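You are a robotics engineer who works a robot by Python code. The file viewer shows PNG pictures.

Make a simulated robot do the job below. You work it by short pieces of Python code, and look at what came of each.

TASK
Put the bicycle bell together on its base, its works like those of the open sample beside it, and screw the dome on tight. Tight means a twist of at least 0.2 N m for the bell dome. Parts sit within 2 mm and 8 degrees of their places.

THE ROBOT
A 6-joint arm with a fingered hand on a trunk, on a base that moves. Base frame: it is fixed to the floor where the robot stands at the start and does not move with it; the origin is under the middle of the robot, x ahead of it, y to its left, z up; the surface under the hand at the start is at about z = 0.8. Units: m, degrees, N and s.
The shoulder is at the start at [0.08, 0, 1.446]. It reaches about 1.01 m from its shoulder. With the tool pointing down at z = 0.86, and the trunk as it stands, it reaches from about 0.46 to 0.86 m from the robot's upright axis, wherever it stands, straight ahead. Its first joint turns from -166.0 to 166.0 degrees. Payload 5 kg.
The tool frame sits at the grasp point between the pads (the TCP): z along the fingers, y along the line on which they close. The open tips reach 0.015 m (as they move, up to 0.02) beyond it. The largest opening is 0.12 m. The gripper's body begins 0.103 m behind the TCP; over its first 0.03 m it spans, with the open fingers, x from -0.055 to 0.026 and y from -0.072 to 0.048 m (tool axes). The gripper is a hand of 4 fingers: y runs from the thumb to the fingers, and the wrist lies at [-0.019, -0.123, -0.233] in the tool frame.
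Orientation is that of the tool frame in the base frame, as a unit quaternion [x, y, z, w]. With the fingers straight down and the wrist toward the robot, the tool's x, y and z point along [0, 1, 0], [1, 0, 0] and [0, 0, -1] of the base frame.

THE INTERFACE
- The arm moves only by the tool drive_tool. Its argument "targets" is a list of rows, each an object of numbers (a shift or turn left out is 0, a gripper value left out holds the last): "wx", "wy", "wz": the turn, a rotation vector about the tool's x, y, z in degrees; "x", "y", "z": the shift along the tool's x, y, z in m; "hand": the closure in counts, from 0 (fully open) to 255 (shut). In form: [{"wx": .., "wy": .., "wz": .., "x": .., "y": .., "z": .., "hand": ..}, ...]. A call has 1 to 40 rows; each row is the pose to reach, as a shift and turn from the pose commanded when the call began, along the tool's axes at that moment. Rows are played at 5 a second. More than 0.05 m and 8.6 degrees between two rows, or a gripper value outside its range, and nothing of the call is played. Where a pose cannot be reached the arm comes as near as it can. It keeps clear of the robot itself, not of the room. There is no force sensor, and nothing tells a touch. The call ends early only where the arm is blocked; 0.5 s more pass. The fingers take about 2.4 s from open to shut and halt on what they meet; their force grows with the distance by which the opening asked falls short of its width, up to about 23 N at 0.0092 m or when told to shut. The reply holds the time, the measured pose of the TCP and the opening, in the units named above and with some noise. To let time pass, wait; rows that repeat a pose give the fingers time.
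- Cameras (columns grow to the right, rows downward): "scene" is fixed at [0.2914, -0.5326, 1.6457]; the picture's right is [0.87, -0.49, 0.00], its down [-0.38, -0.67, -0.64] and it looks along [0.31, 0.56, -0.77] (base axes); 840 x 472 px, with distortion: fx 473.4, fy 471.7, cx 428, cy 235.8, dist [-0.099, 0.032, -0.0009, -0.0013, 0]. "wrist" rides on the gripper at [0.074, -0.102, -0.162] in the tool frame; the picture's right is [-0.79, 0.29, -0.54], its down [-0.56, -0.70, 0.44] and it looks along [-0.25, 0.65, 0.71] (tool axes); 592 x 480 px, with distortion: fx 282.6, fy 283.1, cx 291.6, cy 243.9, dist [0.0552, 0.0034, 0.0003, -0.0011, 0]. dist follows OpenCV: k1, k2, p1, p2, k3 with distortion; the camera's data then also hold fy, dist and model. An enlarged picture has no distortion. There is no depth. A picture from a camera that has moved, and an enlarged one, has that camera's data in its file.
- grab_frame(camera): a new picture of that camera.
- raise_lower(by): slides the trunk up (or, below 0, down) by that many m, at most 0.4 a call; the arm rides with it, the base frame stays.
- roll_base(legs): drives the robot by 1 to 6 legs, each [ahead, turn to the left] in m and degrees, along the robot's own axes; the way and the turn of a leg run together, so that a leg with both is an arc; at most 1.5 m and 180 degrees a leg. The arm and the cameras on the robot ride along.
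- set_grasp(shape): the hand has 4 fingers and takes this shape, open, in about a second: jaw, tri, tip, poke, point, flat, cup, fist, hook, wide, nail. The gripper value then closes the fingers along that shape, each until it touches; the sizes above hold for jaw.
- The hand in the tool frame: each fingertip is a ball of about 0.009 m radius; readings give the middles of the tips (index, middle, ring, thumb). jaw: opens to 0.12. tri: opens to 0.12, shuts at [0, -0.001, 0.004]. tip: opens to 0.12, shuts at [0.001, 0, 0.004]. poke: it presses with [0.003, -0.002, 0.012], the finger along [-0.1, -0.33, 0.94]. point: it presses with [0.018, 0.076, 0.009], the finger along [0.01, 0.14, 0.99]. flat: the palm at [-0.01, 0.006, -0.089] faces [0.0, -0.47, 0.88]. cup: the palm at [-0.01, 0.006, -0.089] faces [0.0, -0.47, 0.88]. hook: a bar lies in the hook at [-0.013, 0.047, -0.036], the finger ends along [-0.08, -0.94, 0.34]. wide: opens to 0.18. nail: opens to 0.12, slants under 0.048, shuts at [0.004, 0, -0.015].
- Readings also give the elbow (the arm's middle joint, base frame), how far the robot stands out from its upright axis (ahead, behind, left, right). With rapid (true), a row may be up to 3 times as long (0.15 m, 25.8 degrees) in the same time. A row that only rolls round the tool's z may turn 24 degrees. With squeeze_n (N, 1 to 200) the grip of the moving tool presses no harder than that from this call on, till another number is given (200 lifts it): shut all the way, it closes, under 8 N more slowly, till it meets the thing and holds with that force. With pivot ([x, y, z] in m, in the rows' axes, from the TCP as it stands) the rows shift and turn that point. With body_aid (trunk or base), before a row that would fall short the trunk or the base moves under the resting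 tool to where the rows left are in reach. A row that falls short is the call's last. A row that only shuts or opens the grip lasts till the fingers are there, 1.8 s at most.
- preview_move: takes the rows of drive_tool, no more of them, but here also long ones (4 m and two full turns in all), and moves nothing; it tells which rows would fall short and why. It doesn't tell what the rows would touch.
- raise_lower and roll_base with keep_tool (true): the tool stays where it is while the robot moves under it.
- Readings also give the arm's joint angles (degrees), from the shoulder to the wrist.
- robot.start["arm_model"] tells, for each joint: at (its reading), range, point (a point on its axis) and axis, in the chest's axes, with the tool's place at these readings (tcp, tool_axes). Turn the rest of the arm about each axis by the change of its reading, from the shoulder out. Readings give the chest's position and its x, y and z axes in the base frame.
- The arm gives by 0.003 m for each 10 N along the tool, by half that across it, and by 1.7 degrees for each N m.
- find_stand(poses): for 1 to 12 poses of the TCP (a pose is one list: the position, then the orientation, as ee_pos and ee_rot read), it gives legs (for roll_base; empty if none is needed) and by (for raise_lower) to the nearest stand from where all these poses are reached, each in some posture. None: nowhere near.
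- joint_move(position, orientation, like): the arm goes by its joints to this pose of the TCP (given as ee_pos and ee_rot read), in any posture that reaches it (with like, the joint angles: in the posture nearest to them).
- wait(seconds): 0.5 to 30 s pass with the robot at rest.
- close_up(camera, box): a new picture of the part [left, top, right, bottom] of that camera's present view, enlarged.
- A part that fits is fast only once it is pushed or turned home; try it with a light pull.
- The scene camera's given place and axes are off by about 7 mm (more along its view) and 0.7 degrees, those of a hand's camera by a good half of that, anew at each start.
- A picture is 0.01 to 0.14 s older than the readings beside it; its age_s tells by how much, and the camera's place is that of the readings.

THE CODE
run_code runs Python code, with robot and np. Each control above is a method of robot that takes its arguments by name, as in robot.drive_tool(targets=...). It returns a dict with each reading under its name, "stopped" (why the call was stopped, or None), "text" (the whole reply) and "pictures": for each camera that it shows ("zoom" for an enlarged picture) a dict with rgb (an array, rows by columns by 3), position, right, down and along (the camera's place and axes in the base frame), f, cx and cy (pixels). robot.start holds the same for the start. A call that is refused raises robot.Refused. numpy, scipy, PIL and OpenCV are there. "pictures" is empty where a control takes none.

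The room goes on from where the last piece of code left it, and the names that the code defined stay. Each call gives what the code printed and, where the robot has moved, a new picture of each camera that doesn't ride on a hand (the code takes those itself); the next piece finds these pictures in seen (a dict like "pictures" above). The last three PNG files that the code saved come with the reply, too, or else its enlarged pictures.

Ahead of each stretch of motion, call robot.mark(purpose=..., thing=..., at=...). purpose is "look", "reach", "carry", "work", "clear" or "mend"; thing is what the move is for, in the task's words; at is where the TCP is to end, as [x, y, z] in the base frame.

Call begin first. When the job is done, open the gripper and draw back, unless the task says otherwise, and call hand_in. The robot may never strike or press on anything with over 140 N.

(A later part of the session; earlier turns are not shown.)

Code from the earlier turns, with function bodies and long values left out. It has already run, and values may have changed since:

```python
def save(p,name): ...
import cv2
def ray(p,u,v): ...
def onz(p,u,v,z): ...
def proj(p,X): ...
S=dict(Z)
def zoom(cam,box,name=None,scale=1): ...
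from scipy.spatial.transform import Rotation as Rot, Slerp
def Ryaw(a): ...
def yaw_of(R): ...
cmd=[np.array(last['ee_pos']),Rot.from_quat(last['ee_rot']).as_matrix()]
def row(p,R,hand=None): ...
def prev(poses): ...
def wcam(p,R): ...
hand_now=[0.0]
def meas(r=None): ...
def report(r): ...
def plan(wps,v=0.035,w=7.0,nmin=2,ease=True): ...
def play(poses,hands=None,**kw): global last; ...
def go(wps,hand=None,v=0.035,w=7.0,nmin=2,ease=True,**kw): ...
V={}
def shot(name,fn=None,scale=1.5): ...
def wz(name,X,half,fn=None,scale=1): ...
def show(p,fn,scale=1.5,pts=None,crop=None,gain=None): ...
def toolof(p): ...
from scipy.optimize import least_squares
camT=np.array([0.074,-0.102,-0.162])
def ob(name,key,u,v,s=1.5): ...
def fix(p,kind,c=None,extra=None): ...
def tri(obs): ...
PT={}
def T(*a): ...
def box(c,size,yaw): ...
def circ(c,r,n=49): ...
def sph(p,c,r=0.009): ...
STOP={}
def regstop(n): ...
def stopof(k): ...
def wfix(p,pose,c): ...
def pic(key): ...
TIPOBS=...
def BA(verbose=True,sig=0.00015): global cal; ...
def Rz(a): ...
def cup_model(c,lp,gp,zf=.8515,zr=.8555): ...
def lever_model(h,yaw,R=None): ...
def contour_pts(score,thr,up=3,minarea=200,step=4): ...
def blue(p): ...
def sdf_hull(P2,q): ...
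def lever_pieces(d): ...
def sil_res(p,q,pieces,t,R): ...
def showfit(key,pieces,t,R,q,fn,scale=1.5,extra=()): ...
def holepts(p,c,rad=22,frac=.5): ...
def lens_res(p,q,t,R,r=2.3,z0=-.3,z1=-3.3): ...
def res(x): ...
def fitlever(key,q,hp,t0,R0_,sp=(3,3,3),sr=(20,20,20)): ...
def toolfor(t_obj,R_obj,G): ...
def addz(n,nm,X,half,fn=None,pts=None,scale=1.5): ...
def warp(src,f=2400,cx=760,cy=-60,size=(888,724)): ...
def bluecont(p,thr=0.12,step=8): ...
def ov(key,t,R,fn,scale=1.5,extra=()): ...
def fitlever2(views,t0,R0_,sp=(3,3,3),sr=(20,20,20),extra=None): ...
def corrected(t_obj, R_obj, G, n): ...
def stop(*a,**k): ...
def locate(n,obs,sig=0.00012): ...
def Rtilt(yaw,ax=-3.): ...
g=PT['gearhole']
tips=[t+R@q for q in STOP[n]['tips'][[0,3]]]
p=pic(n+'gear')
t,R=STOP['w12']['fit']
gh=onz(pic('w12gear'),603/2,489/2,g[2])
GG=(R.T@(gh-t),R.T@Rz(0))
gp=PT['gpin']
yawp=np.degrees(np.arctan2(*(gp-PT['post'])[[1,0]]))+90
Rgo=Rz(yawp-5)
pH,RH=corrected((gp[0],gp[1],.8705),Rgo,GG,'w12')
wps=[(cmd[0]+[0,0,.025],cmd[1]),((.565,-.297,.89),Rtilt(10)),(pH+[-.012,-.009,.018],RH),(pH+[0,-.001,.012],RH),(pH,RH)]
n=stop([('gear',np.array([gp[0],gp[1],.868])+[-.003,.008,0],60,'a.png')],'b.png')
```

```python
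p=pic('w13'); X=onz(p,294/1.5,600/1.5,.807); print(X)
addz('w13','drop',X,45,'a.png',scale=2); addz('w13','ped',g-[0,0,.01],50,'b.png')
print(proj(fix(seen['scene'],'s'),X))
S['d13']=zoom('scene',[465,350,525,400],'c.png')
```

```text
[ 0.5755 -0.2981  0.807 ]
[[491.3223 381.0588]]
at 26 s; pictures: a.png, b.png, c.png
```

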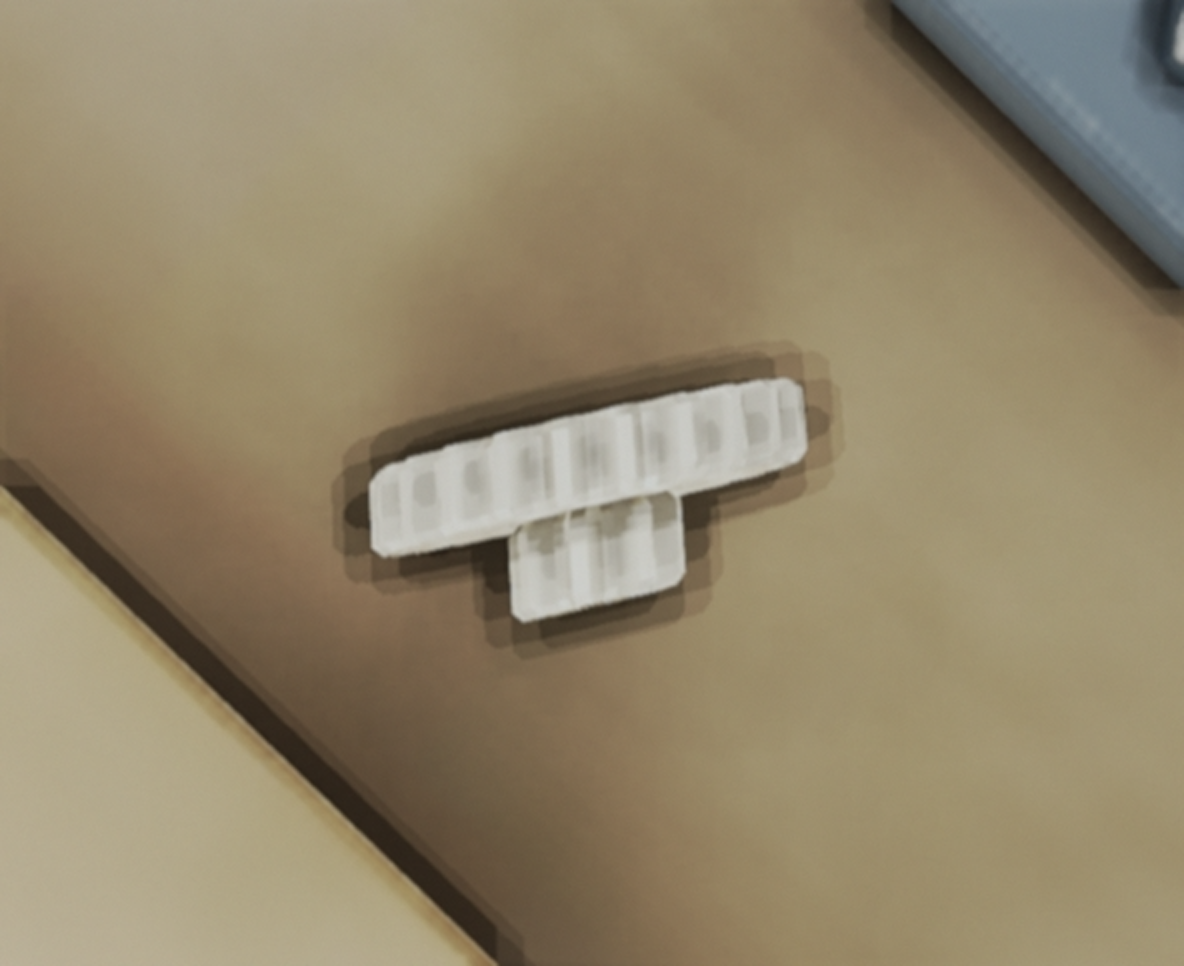

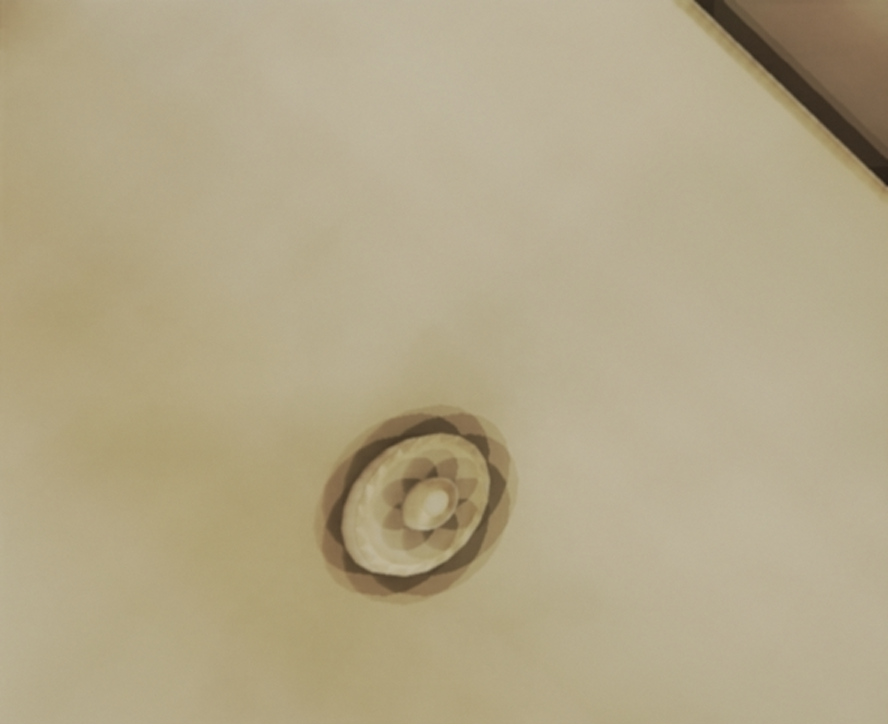

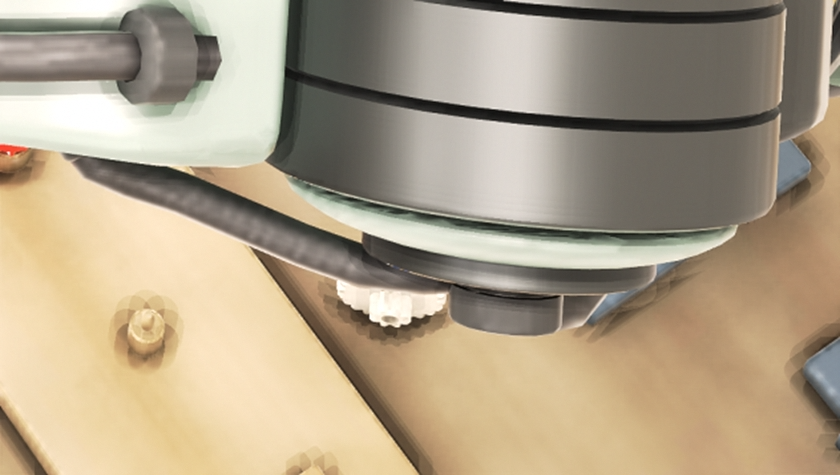

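```python
addz('w13','red',PT['redhole'],55,'c.png')
print({m:(proj(pic('w13red'),PT[m])[0]*1.5).round().tolist() for m in ['riv1','riv2','redhole']})
locate('w13',[('post','w13gear',426,277),('lpin','w13gear',257,496)])
def white(p):
    a=cv2.GaussianBlur(np.asarray(p['rgb']).astype(np.float32),(0,0),0.7); return a[...,2]
def gear_pieces(th=3.5,ph=3.5,R1=10.6,R2=4.):
    return [np.vstack([circ((0,0,0),R1*1e-3,25),circ((0,0,-th*1e-3),R1*1e-3,25)]),np.vstack([circ((0,0,-th*1e-3),R2*1e-3,17),circ((0,0,-(th+ph)*1e-3),R2*1e-3,17)])]
qg=contour_pts(white(V['w13drop']),140,step=10)
S['d13b']=zoom('scene',[482,374,506,392])
ps=pic('d13b'); show(ps,'b.png',1)
hole_s=proj(ps,onz(pic('d13'),390,320,.808))[0]; print(hole_s)
def f(x):
    t=x[:3]*1e-3; R=Rot.from_euler('ZY',[x[3],x[4]],degrees=True).as_matrix(); GP=gear_pieces(*x[5:9])
    return np.concatenate([sil_res(pic('w13drop'),qg,GP,t,R)/.15,(proj(pic('d13'),t+R@[0,0,-(x[5]+x[6])*1e-3])[0]-[390,320])/1.5,(x[5:9]-[3.5,3.5,10.6,4])/[.5,.5,.1,.5]])
s=least_squares(f,[577,-296,810,48,90,3.5,3.5,10.6,4],loss='soft_l1'); x=s.x; print(x.round(2),np.sqrt(np.diag(np.linalg.inv(s.jac.T@s.jac))).round(2))
tg=x[:3]*1e-3; Rgr=Rot.from_euler('ZY',[x[3],x[4]],degrees=True).as_matrix(); GP=gear_pieces(*x[5:9])
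showfit('w13drop',GP,tg,Rgr,qg,'a.png'); showfit('d13b',GP,tg,Rgr,None,'b.png',1)
```

```text
{'riv1': [657.0, 148.0], 'riv2': [57.0, 638.0], 'redhole': [381.0, 363.0]}
located [ 0.6419 -0.2908  0.8768] minus cmd [-0.27 -0.19  0.17] res [-0.01 -0.1   0.11  0.17]
[388.5803 252.3577]
[ 577.19 -297.02  810.4    52.97   87.97    4.43    4.22   10.92    4.26] [0.31 0.17 1.03 0.2  0.45 0.15 0.1  0.06 0.03]
at 26 s; pictures: c.png, a.png, b.png
```

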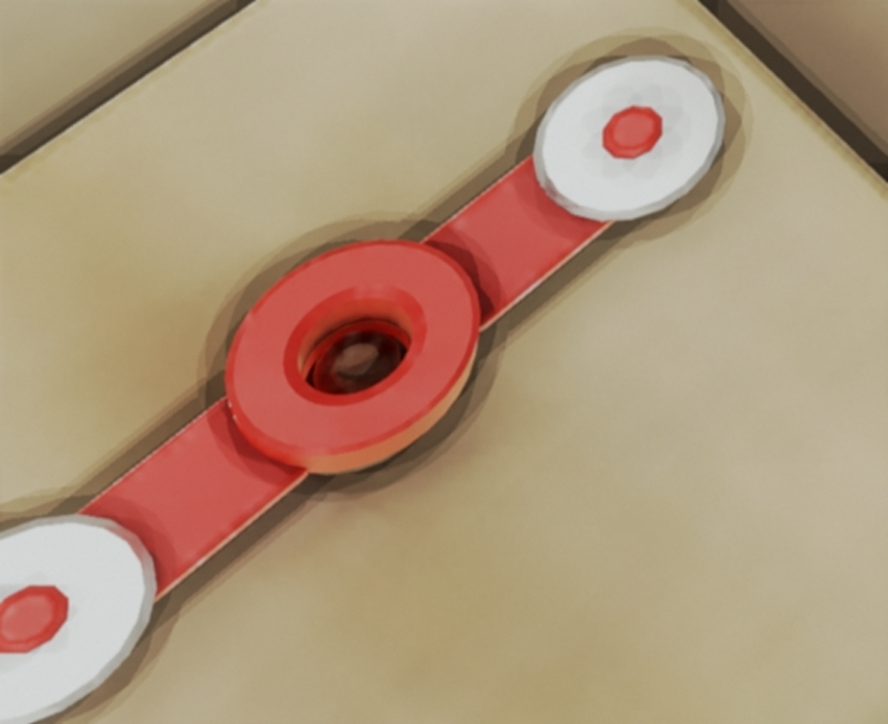

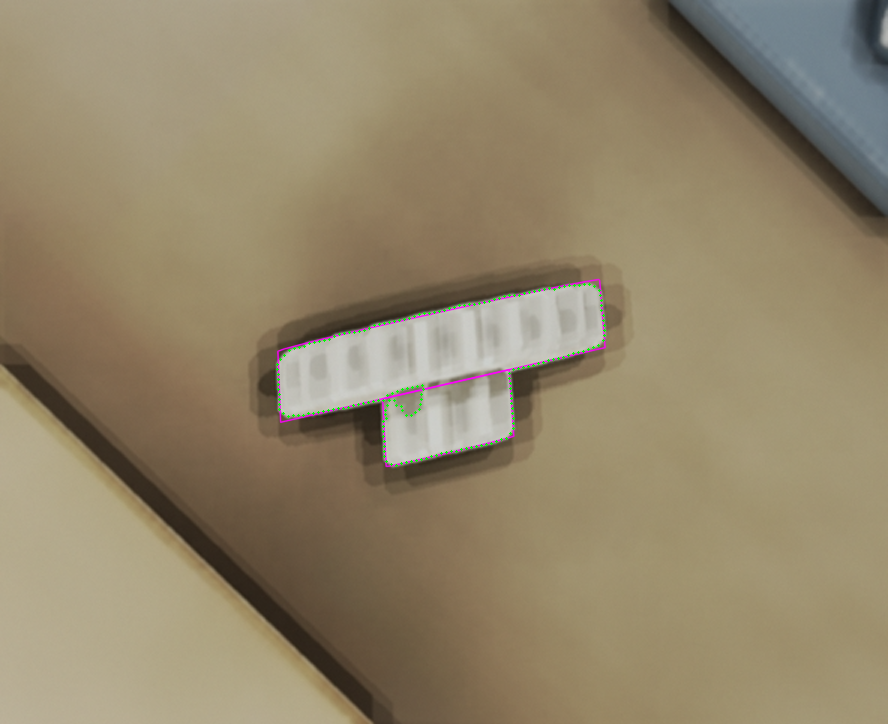

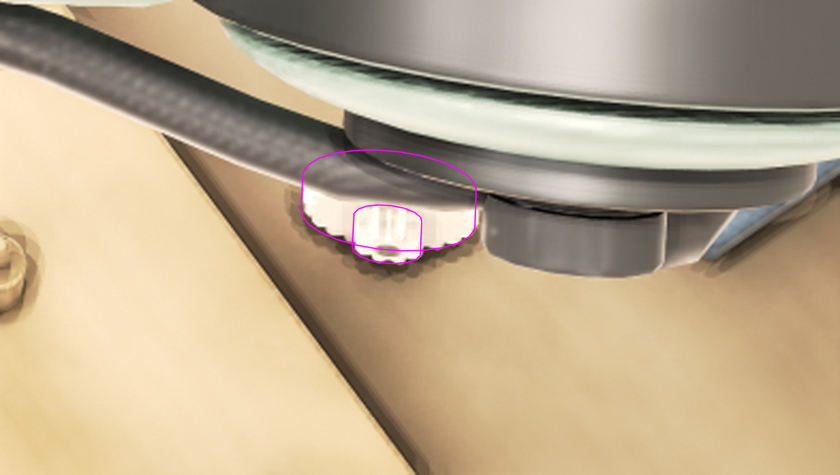

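```python
locate('w13',[('post','w13gear',426,277),('lpin','w13gear',257,496),('riv1','w13red',633,132),('riv2','w13red',32,618),('redhole','w13red',356,345)])
s=least_squares(f,x,loss='soft_l1'); x=s.x; print(x.round(2))
p=pic('w13drop')
print('board edge',onz(p,3/2,487/2,.8083),onz(p,497/2,963/2,.8083))
print('plate edge',onz(p,893/2,2/2,.800),onz(p,1183/2,285/2,.800))
p=pic('w13'); print('plate corner',onz(p,368/1.5,576/1.5,.800),'sample plate',onz(p,435/1.5,573/1.5,.8),onz(p,537/1.5,677/1.5,.8))
def onx(key,stopn,u,v,xt,s=1.5):
    t,R=STOP[stopn]['fit']; o,d=ray(pic(key),u/s,v/s); o=R.T@(o-t); d=R.T@d; return o+d*(xt-o[0])/d[0]
for xt in (-.008,-.011):
    print('scene',xt,'thumb IP',onx('h1','w1',335,357,xt),'thumb MCP',onx('h1','w1',335,203,xt),'idx DIP',onx('h1','w1',868,530,xt),'idx PIP',onx('h1','w1',905,408,xt))
print('ring PIP',onx('h1','w1',683,580,-.045),'ring DIP',onx('h1','w1',513,482,-.043))
for xt in (.008,.011):
    print('wrist',xt,'thumb IP',onx('w3tips','w3',298,580,xt),'thumb MCP',onx('w3tips','w3',505,545,xt))
show(pic('w3'),'a.png',1.5,pts=[np.array([STOP['w3']['fit'][0]+STOP['w3']['fit'][1]@[xx,yy,zz] for xx in(-.015,.015)]) for yy,zz in[(-.04,-.015),(-.05,-.04),(-.05,-.06),(-.05,-.08)]])
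```

```text
located [ 0.6419 -0.2907  0.8768] minus cmd [-0.22 -0.15  0.18] res [-0.02 -0.03  0.12  0.26  0.11 -0.1  -0.11  0.01  0.03 -0.05]
[ 577.22 -296.87  810.37   52.91   87.95    4.43    4.23   10.92    4.26]
board edge [ 0.5563 -0.2777  0.8083] [ 0.5584 -0.3121  0.8083]
plate edge [ 0.6081 -0.2953  0.8   ] [ 0.6098 -0.3204  0.8   ]
plate corner [ 0.6115 -0.3234  0.8   ] sample plate [ 0.6424 -0.3549  0.8   ] [ 0.6489 -0.4427  0.8   ]
scene -0.008 thumb IP [-0.008  -0.0498 -0.0193] thumb MCP [-0.008  -0.0494 -0.0611] idx DIP [-0.008   0.0489 -0.0152] idx PIP [-0.008   0.0525 -0.0509]
scene -0.011 thumb IP [-0.011  -0.0486 -0.0233] thumb MCP [-0.011  -0.0482 -0.0649] idx DIP [-0.011   0.0495 -0.0193] idx PIP [-0.011   0.0531 -0.0547]
ring PIP [-0.045   0.0266 -0.037 ] ring DIP [-0.043  -0.0043 -0.0469]
wrist 0.008 thumb IP [ 0.008  -0.032  -0.0088] thumb MCP [ 0.008  -0.038  -0.0428]
wrist 0.011 thumb IP [ 0.011  -0.0355 -0.0162] thumb MCP [ 0.011  -0.0412 -0.0486]
at 26 s; pictures: a.png
```

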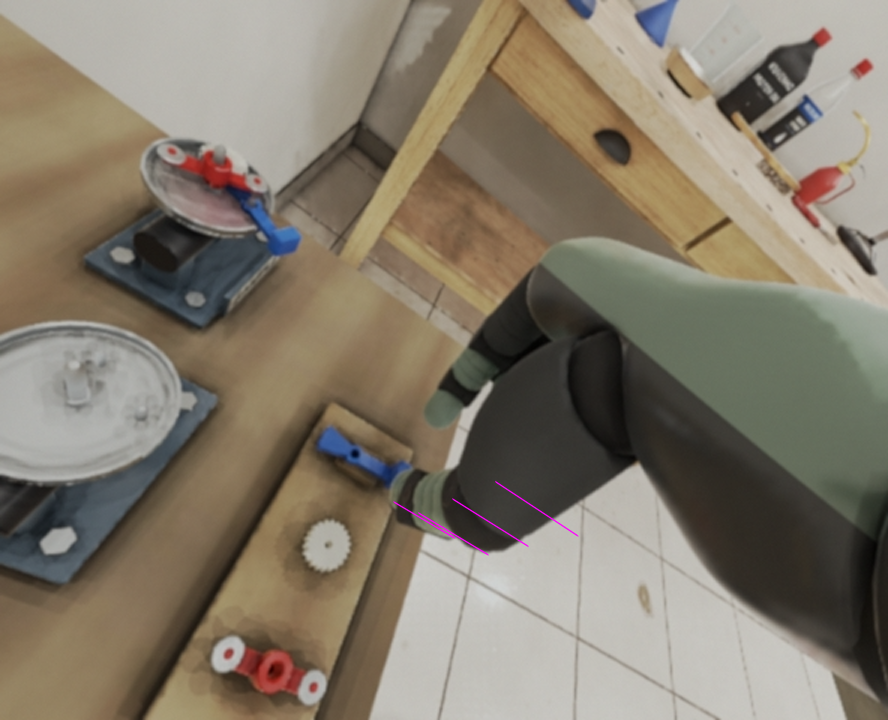

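```python
robot.mark(purpose='mend',thing='gear',at=[0.575,-0.305,0.815])
r=go([(cmd[0]+[0,-.002,.025],cmd[1]),((.62,-.295,.915),Ryaw(5))],v=0.02,w=7)
last=robot.set_grasp(shape='nail'); hand_now[0]=0; print(last['text'])
r=go([((.585,-.30,.90),Ryaw(-45))],hand=195,v=0.02,w=6,squeeze_n=5)
print(r['text'])
n=stop([('tips',cmd[0],55,None)],'c.png')
t,R=STOP[n]['fit']; tips=[t+R@q for q in STOP[n]['tips'][[0,3]]]
p=pic(n+'tips'); show(p,'a.png',1.5,pts=[sph(p,c) for c in tips])
u,v=proj(fix(seen['scene'],'s'),t)[0]; S['h14']=zoom('scene',[u-40,v-30,u+40,v+30]); p=pic('h14'); show(p,'b.png',1.5,pts=[sph(p,c) for c in tips])
```

```text
t 27.1 stopped None pos [ 0.6195 -0.295   0.9153] yaw 4.9 err mm [-0.5  0.   0.3] rot err [ 0.25 -0.23 -0.13] open 0.0
clock: 28.2
ee_pos: [0.6198, -0.2951, 0.9152]
ee_rot: [0.675, 0.738, 0.002, -0.001]
opening: 0.1119
shape: nail
fingertips: [[-0.0001, 0.0588, 0.0062], [-0.0127, -0.0053, -0.0545], [-0.0329, -0.0082, -0.0665], [0.0, -0.0648, 0.0039]]
joint angles: [38.0, 22.9, 0.0, 84.0, 25.0, -79.1, -41.6]
elbow: [0.234, -0.1197, 1.0869]
trunk travel left (down, up): [-0.725, 0.115]
robot x, y, heading: [0.0006, -0.0, -0.2]
stands out: [0.69, 0.296, 0.338, 0.383]
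chest position: [0.0008, 0.001, 1.4464]
chest axes: [[1.0, 0.0, -0.0001], [0.0, 1.0, 0.0001], [0.0001, -0.0001, 1.0]]
t 30.8 stopped None pos [ 0.5838 -0.2996  0.8993] yaw -45.1 err mm [-1.2  0.4 -0.7] rot err [ 0.3  -0.12 -0.08] open 0.038
clock: 30.8
ee_pos: [0.5838, -0.2996, 0.8993]
ee_rot: [0.924, 0.382, 0.002, -0.002]
opening: 0.038
shape: nail
fingertips: [[0.0031, 0.0267, -0.0146], [-0.0119, -0.0046, -0.0563], [-0.0328, -0.0079, -0.0649], [0.0027, -0.0279, -0.0171]]
joint angles: [29.4, 12.9, 0.0, 96.3, -9.6, -73.3, 15.6]
elbow: [0.1938, -0.0653, 1.057]
joints allow a turn about the tool's z of: [130.0, -140.0]
trunk travel left (down, up): [-0.725, 0.115]
robot x, y, heading: [0.0006, -0.0, -0.2]
stands out: [0.647, 0.296, 0.338, 0.369]
chest position: [0.0007, 0.001, 1.4464]
chest axes: [[1.0, 0.0, 0.0], [0.0, 1.0, 0.0001], [0.0, -0.0001, 1.0]]
w14 [ 0.5842 -0.2996  0.8995] yaw -45.01 minus cmd [-0.8  0.4 -0.5] [ 0.21 -0.11 -0.01] tips [[0.0031, 0.0267, -0.0146], [0.0027, -0.0279, -0.0171]]
at 31 s; pictures: scene, c.png, a.png, b.png
```

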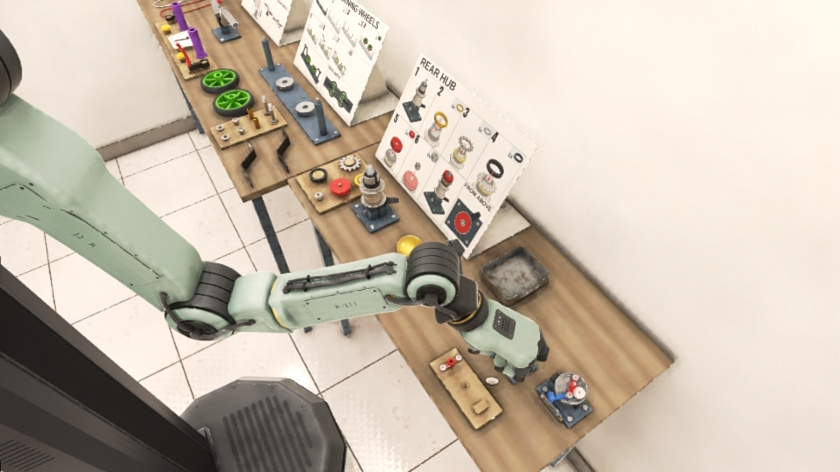

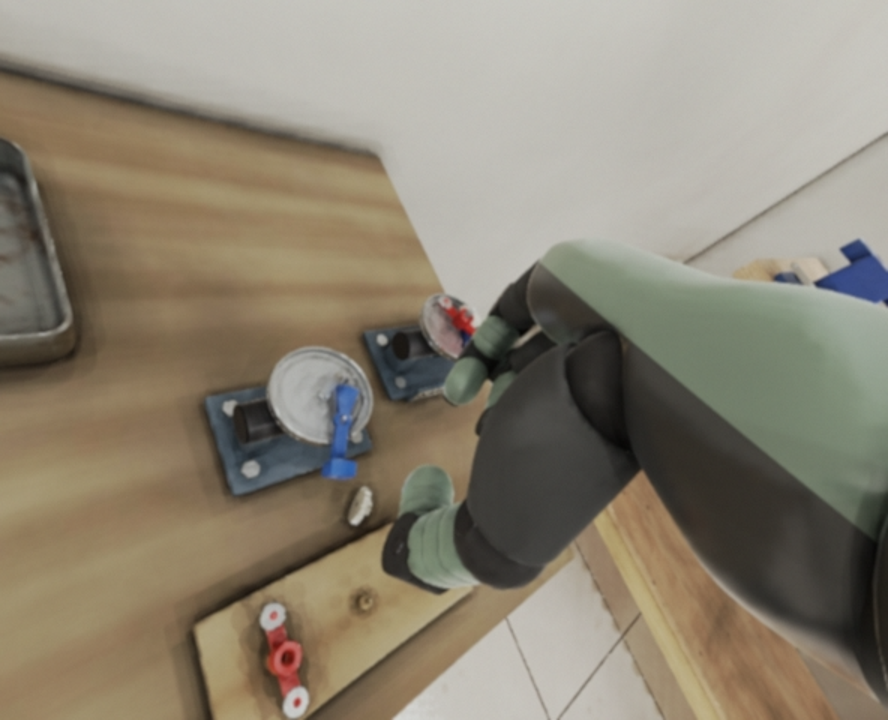

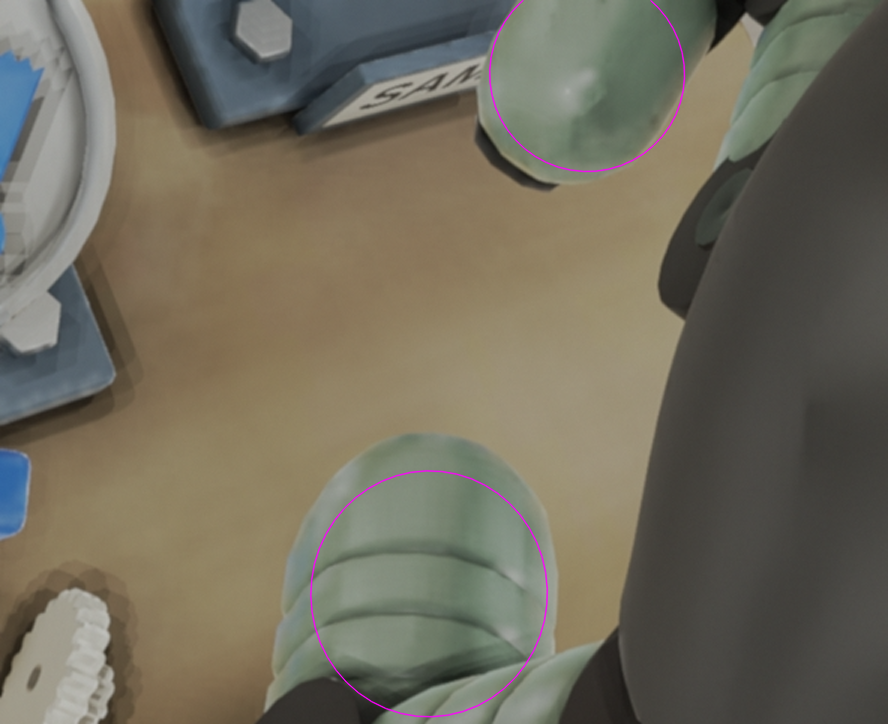

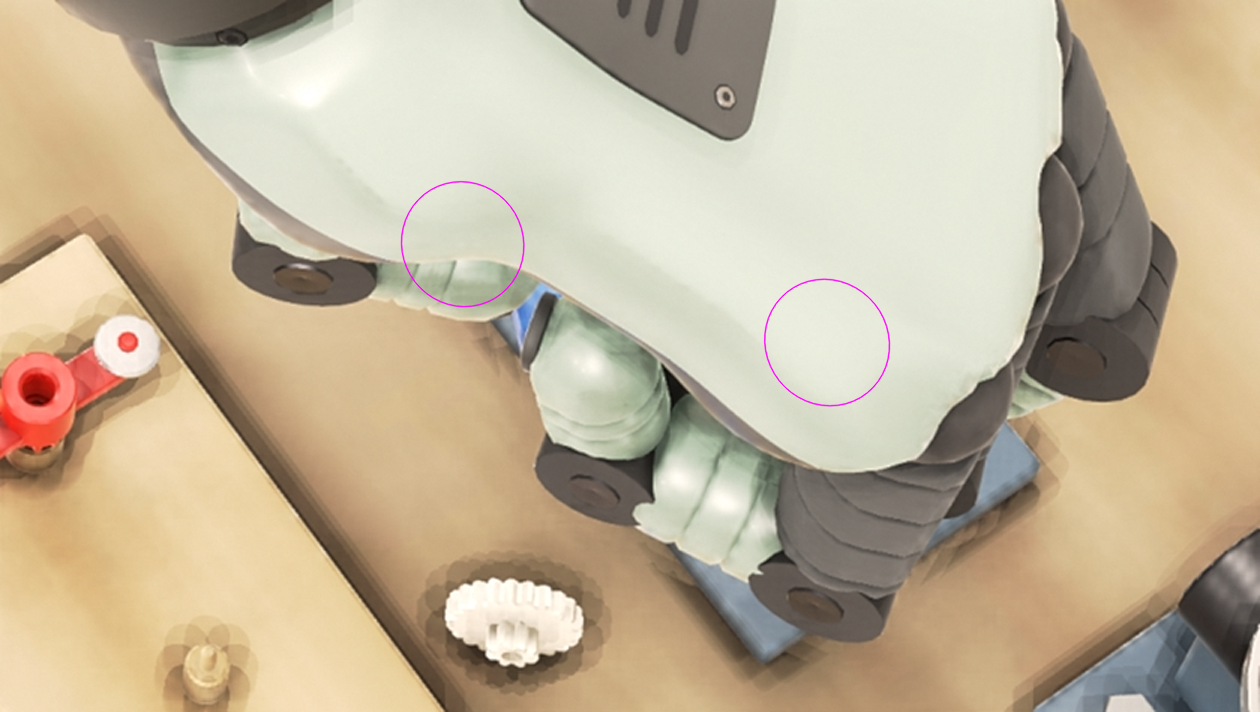

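```python
TH=np.array([.003,-.028,-.017]); Rn=Rtilt(-65,-2.5)
def thumb_at(b,R=Rn): return np.array(b)-R@TH
wps=[(thumb_at((.566,-.279,.875)),Rn),(thumb_at((.568,-.279,.832)),Rn),(thumb_at((.576,-.280,.8138)),Rn)]
prev(wps); print(wps[-1][0])
robot.mark(purpose='mend',thing='gear',at=[float(a) for a in wps[-1][0]])
r=go(wps,hand=195,v=0.016,w=6)
n=stop([('gear',np.array([.578,-.297,.812]),55,None)],'b.png')
t,R=STOP[n]['fit']; tips=[t+R@q for q in STOP[n]['tips'][[0,3]]]; print(tips)
p=pic(n+'gear'); showfit(n+'gear',GP,tg,Rgr,None,'a.png',1.5,[sph(p,c) for c in tips])
```

```text
every row is in reach
fingertips at the last pose, as now bent (base frame): [[0.598, -0.327, 0.813], [0.572, -0.306, 0.852], [0.551, -0.311, 0.862], [0.577, -0.281, 0.813]]
[ 0.5854 -0.3073  0.798 ]
t 33.6 stopped None pos [ 0.5853 -0.3055  0.7977] yaw -65.0 err mm [-0.1  1.8 -0.3] rot err [ 0.24  0.14 -0.04] open 0.029
w15 [ 0.585  -0.3067  0.7979] yaw -65.05 minus cmd [-0.4  0.6 -0.2] [ 0.22  0.14 -0.06] tips [[0.0039, 0.0246, -0.0149], [0.0025, -0.0247, -0.0166]]
[array([ 0.5986, -0.3268,  0.8137]), array([ 0.5766, -0.2827,  0.8135])]
at 34 s; pictures: scene, b.png, a.png
```

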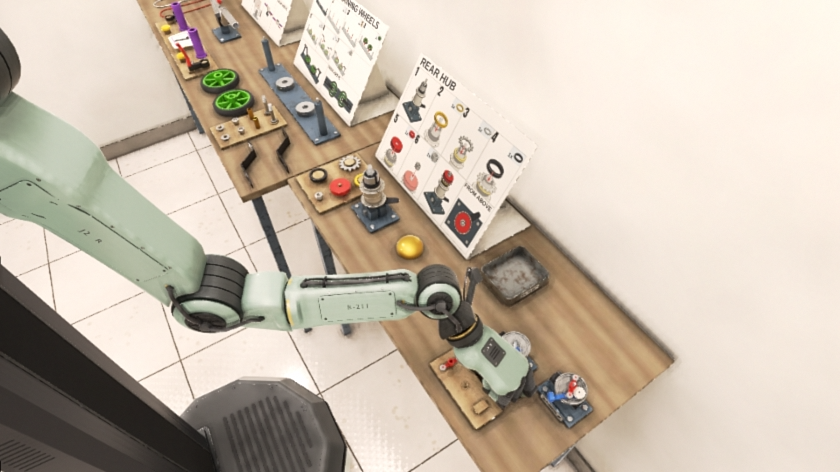

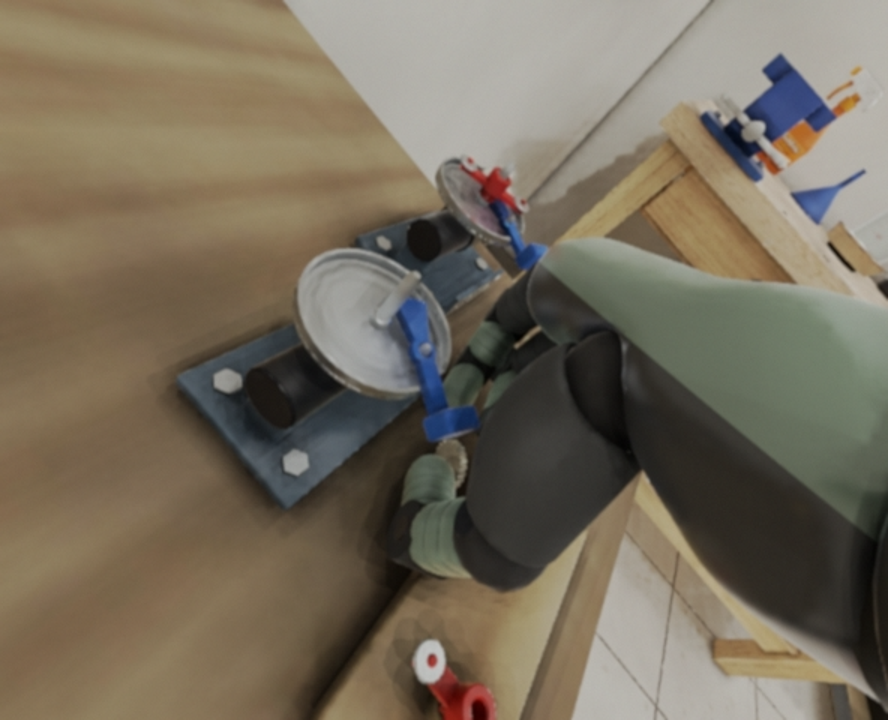

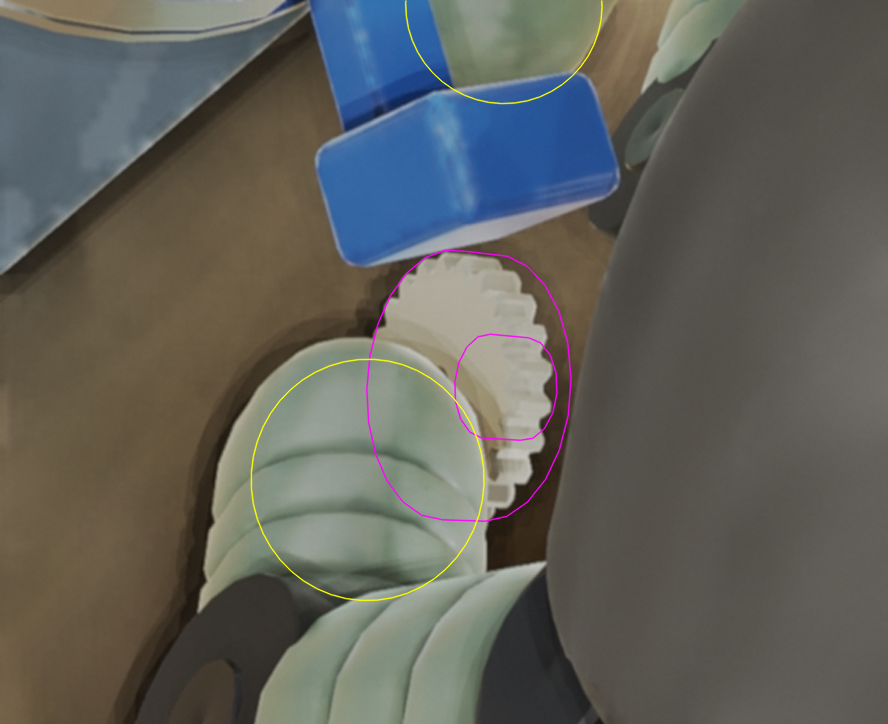

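```python
addz('w15','base',np.array([.625,-.27,.855]),70,'a.png')
print({m:(proj(pic('w15base'),PT[m])[0]*1.5).round().tolist() for m in ['post','gpin','lpin','boltNL']})
for nm,u,v in [('MCP',505,535),('mid',545,450),('upper',570,400),('IP',420,555)]:
    for xt in (0,.003,.006):
        X=onx('w15','w15',u,v,xt); print(nm,X,'mm/px',np.linalg.norm(X-camT)/283/1.5*1e3)
S['h15']=zoom('scene',[455,330,545,410],'b.png',1.5)
```

```text
{'post': [557.0, 48.0], 'gpin': [513.0, 97.0], 'lpin': [605.0, 348.0], 'boltNL': [49.0, 834.0]}
MCP [ 0.     -0.0553 -0.0682] mm/px 0.30222976117931843
MCP [ 0.003  -0.0575 -0.0722] mm/px 0.28931762344734185
MCP [ 0.006  -0.0596 -0.0763] mm/px 0.2764065365176472
mid [ 0.     -0.0309 -0.0799] mm/px 0.3095727311167884
mid [ 0.003  -0.0341 -0.0835] mm/px 0.29630691688475513
mid [ 0.006  -0.0373 -0.087 ] mm/px 0.28304203465677713
upper [ 0.     -0.0152 -0.088 ] mm/px 0.32023120792891085
upper [ 0.003  -0.019  -0.0913] mm/px 0.3064978344816427
upper [ 0.006  -0.0228 -0.0945] mm/px 0.2927653152802833
IP [ 0.     -0.0546 -0.0208] mm/px 0.39168447162229897
IP [ 0.003  -0.0568 -0.0269] mm/px 0.3749916191398216
IP [ 0.006  -0.0589 -0.0329] mm/px 0.3582995235803756
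at 34 s; pictures: a.png, b.png
```

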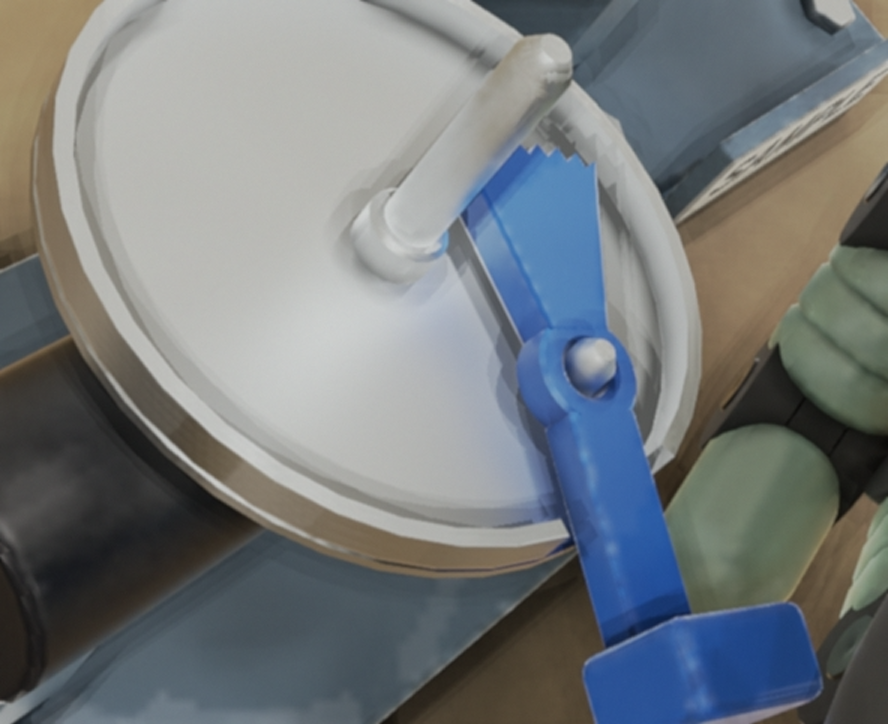

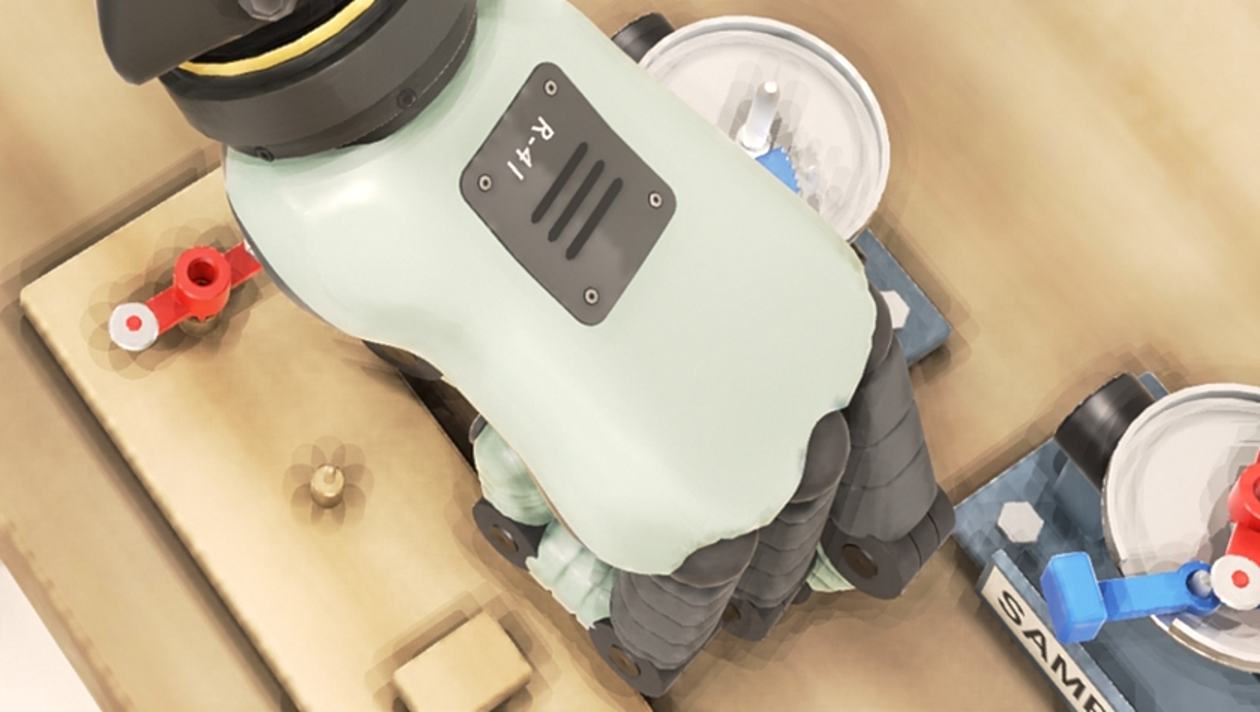

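```python
p0=cmd[0].copy()
r=play([(p0+np.array([.0007,-.0088,0])*k,cmd[1]) for k in (.25,.5,.75,1)],hands=[195]*4)
n=stop([('gear',np.array([.58,-.31,.808]),55,'a.png')],'b.png')
```

```text
t 34.8 stopped None pos [ 0.5855 -0.3172  0.798 ] yaw -65.0 err mm [-0.6 -1.1 -0. ] rot err [ 0.24  0.14 -0.04] open 0.029
w16 [ 0.5861 -0.3177  0.7975] yaw -65.02 minus cmd [-0.  -1.6 -0.5] [ 0.24  0.14 -0.02] tips [[0.0039, 0.0246, -0.0149], [0.0025, -0.0247, -0.0166]]
at 35 s; pictures: scene, b.png, a.png
```

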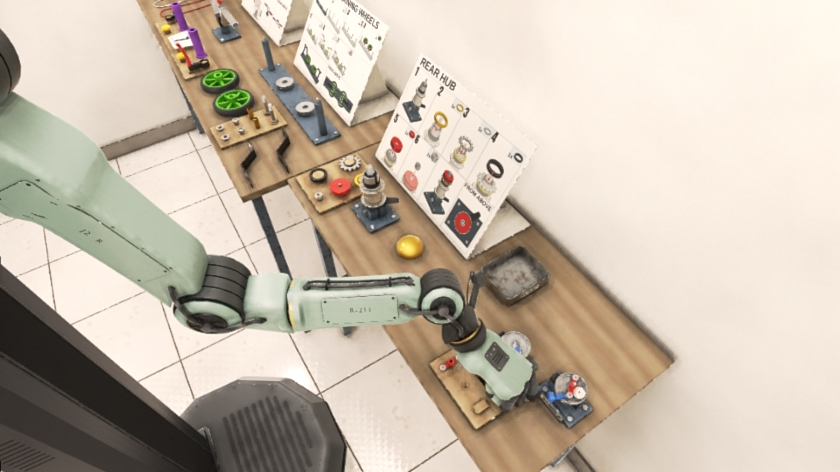

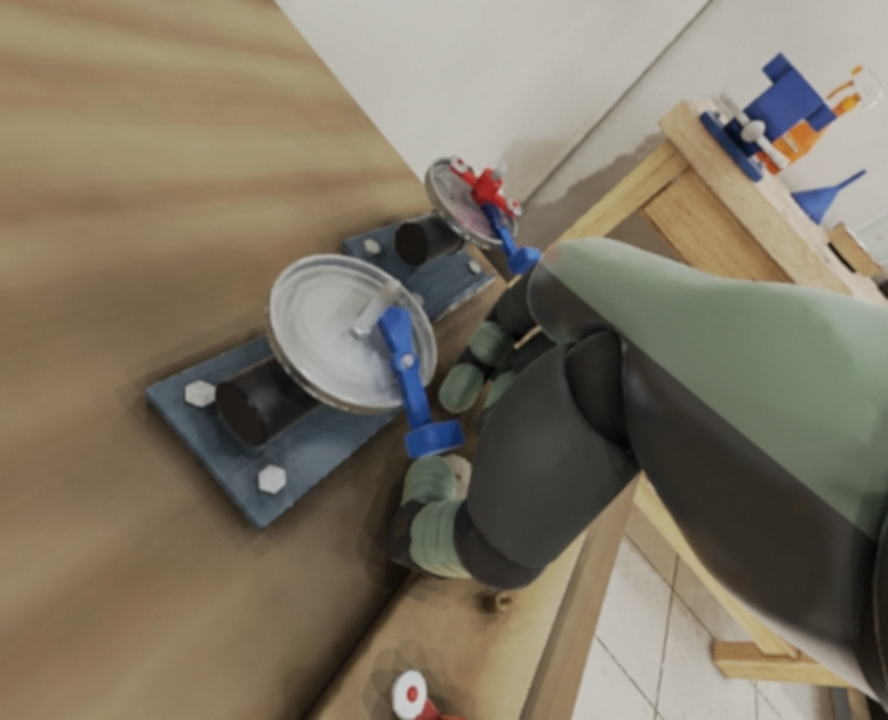

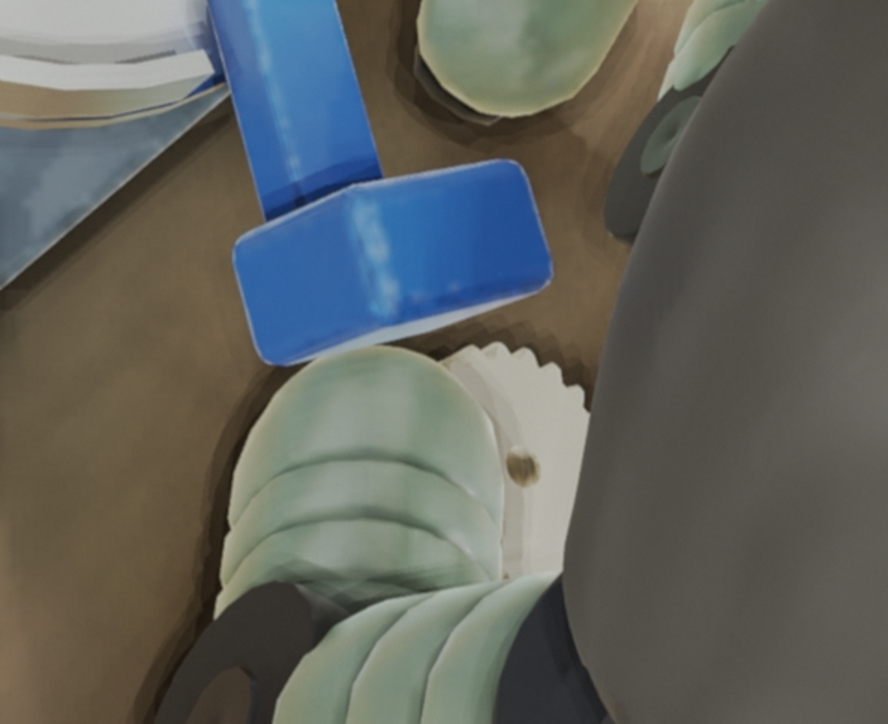

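```python
addz('w16','base',np.array([.625,-.27,.84]),90,'b.png')
print({m:(proj(pic('w16base'),PT[m])[0]*1.5).round().tolist() for m in ['post','lpin','boltNL']})
p=pic('w16gear')
for z in (.808,.811,.814): print(onz(p,523/1.5,467/1.5,z))
c=onz(p,523/1.5,467/1.5,.808)
show(p,'a.png',2,pts=[circ(c,.0108),circ(c,.0018)])
S['h16']=zoom('scene',[468,366,508,396],'c.png',1.2)
```

```text
{'post': [596.0, 37.0], 'lpin': [643.0, 281.0], 'boltNL': [187.0, 680.0]}
[ 0.5696 -0.3102  0.808 ]
[ 0.5703 -0.3077  0.811 ]
[ 0.571  -0.3052  0.814 ]
at 35 s; pictures: b.png, a.png, c.png
```

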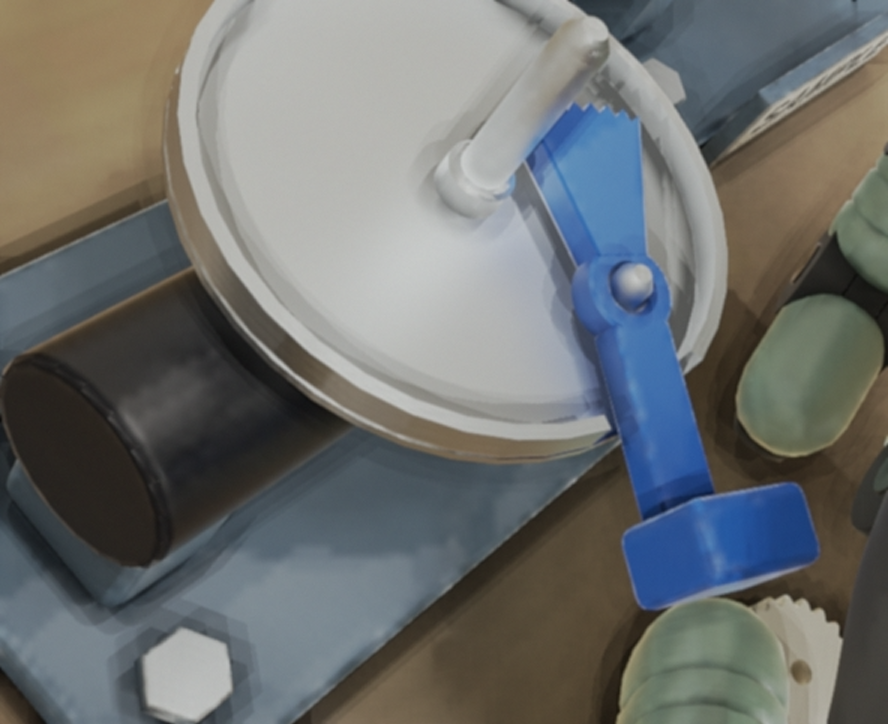

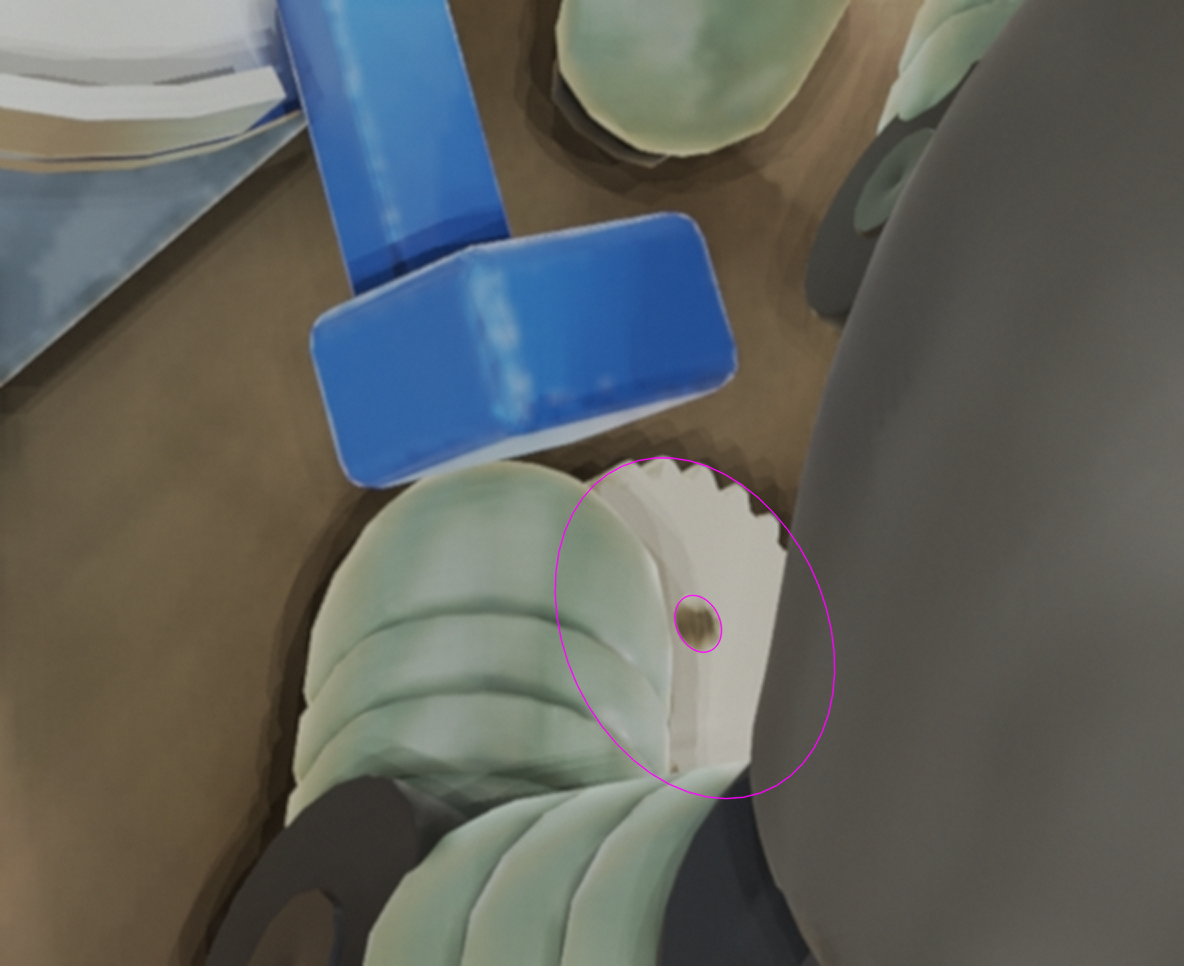

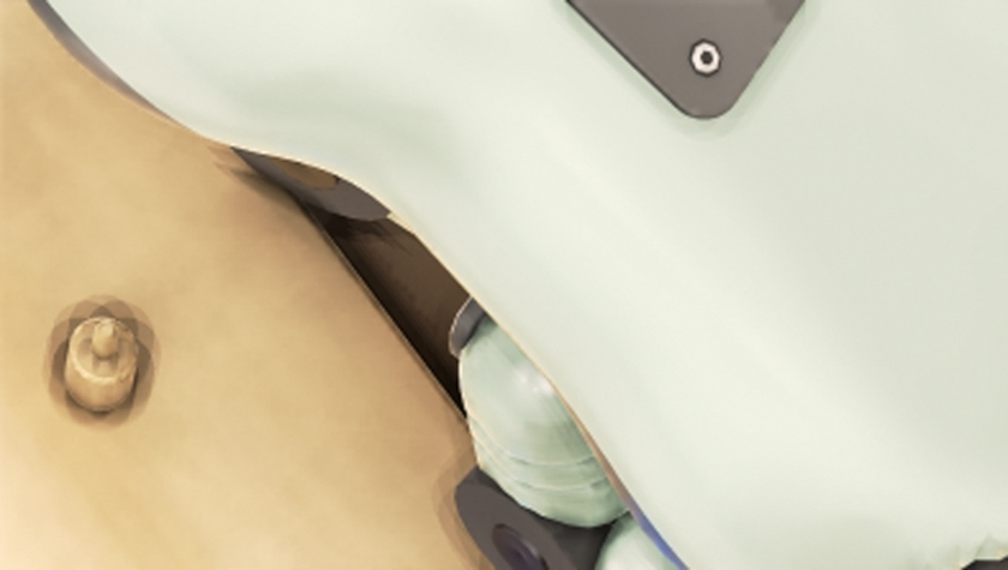

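```python
locate('w16',[('post','w16base',596,33),('lpin','w16base',639,277),('boltNL','w16base',188,675)])
g2=onz(pic('w16gear'),523/1.5,467/1.5,.808); print(g2)
def toolray(key,sn,u,v,s=1.5):
    t,R=STOP[sn]['fit']; o,d=ray(pic(key),u/s,v/s); return R.T@(o-t),R.T@d
def tri2(rs):
    A=np.zeros((3,3)); b=np.zeros(3)
    for o,d in rs: M=np.eye(3)-np.outer(d,d); A+=M; b+=M@o
    X=np.linalg.solve(A,b); return X,[round(float(np.linalg.norm(np.cross(X-o,d)))*1e3,1) for o,d in rs]
print('ringPIP',tri2([toolray('h14','w14',815,603),toolray('h15','w15',622,657),toolray('h1','w1',683,580)]))
print('ringDIP',tri2([toolray('h14','w14',595,492),toolray('h15','w15',505,538),toolray('h1','w1',513,482)]))
print('midPIP',tri2([toolray('h15','w15',731,613),toolray('h1','w1',797,515)]))
print('idxPIP',tri2([toolray('h14','w14',1075,357),toolray('h15','w15',858,560)]))
print('thumbIP',onx('h14','w14',303,280,-.008),onx('h14','w14',303,280,-.011))
p=pic('h15'); print('block',[onz(p,u/1.5,v/1.5,.8165) for u,v in[(483,617),(530,662),(397,675)]])
```

```text
located [ 0.5856 -0.3173  0.7977] minus cmd [-0.48 -1.19 -0.32] res [-0.16 -0.    0.26  0.04 -0.08 -0.01]
[ 0.5691 -0.31    0.808 ]
ringPIP (array([-0.0499,  0.028 , -0.0441]), [0.4, 0.5, 0.2])
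ringDIP (array([-0.0438, -0.0037, -0.048 ]), [0.5, 0.6, 0.3])
midPIP (array([-0.0269,  0.0407, -0.0391]), [0.2, 0.2])
idxPIP (array([-0.0067,  0.0576, -0.0486]), [0.2, 0.2])
thumbIP [-0.008  -0.0494 -0.0142] [-0.011  -0.0493 -0.0203]
block [array([ 0.5391, -0.3239,  0.8165]), array([ 0.5424, -0.3365,  0.8165]), array([ 0.5169, -0.3252,  0.8165])]
at 35 s; pictures: none, as the robot has not moved
```

```python
Rp=Rtilt(-89,-.8); midn=np.array([.0032,0,-.0155])
pc=np.array([g2[0],g2[1],.81])-Rp@midn; pc[2]=.7943; pc[:2]+=[.0004,.0003]
b1=thumb_at((.5745,-.285,.8145),Rtilt(-72,-2))
wps=[(b1,Rtilt(-72,-2)),(pc+[.001,0,.004],Rp),(pc,Rp)]
prev(wps)
robot.mark(purpose='mend',thing='gear',at=[float(a) for a in pc])
r=go(wps,hand=195,v=0.005,w=5)
n=stop([('gear',g2,55,None),('base',np.array([.622,-.265,.84]),90,'b.png')],'c.png')
t,R=STOP[n]['fit']; tips=[t+R@q for q in STOP[n]['tips'][[0,3]]]; print(tips)
p=pic(n+'gear'); show(p,'a.png',1.5,[circ(g2,.0108),circ(g2,.0018)]+[sph(p,c) for c in tips])
print({m:(proj(pic(n+'base'),PT[m])[0]*1.5).round().tolist() for m in ['post','lpin','gpin','boltNL']})
```

```text
every row is in reach
fingertips at the last pose, as now bent (base frame): [[0.571, -0.333, 0.809], [0.554, -0.305, 0.85], [0.533, -0.3, 0.858], [0.569, -0.284, 0.81]]
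t 36.5 stopped None pos [ 0.5673 -0.3094  0.7937] yaw -89.0 err mm [ 1.   0.5 -0.6] rot err [0.11 0.01 0.03] open 0.029
w17 [ 0.5675 -0.3101  0.7944] yaw -88.92 minus cmd [ 1.2 -0.2  0.1] [ 0.02 -0.01  0.08] tips [[0.0039, 0.0246, -0.0149], [0.0025, -0.0247, -0.0166]]
[array([ 0.5718, -0.3345,  0.8096]), array([ 0.5695, -0.2852,  0.8106])]
{'post': [528.0, -32.0], 'lpin': [628.0, 169.0], 'gpin': [468.0, -46.0], 'boltNL': [277.0, 685.0]}
at 37 s; pictures: scene, c.png, b.png, a.png
```

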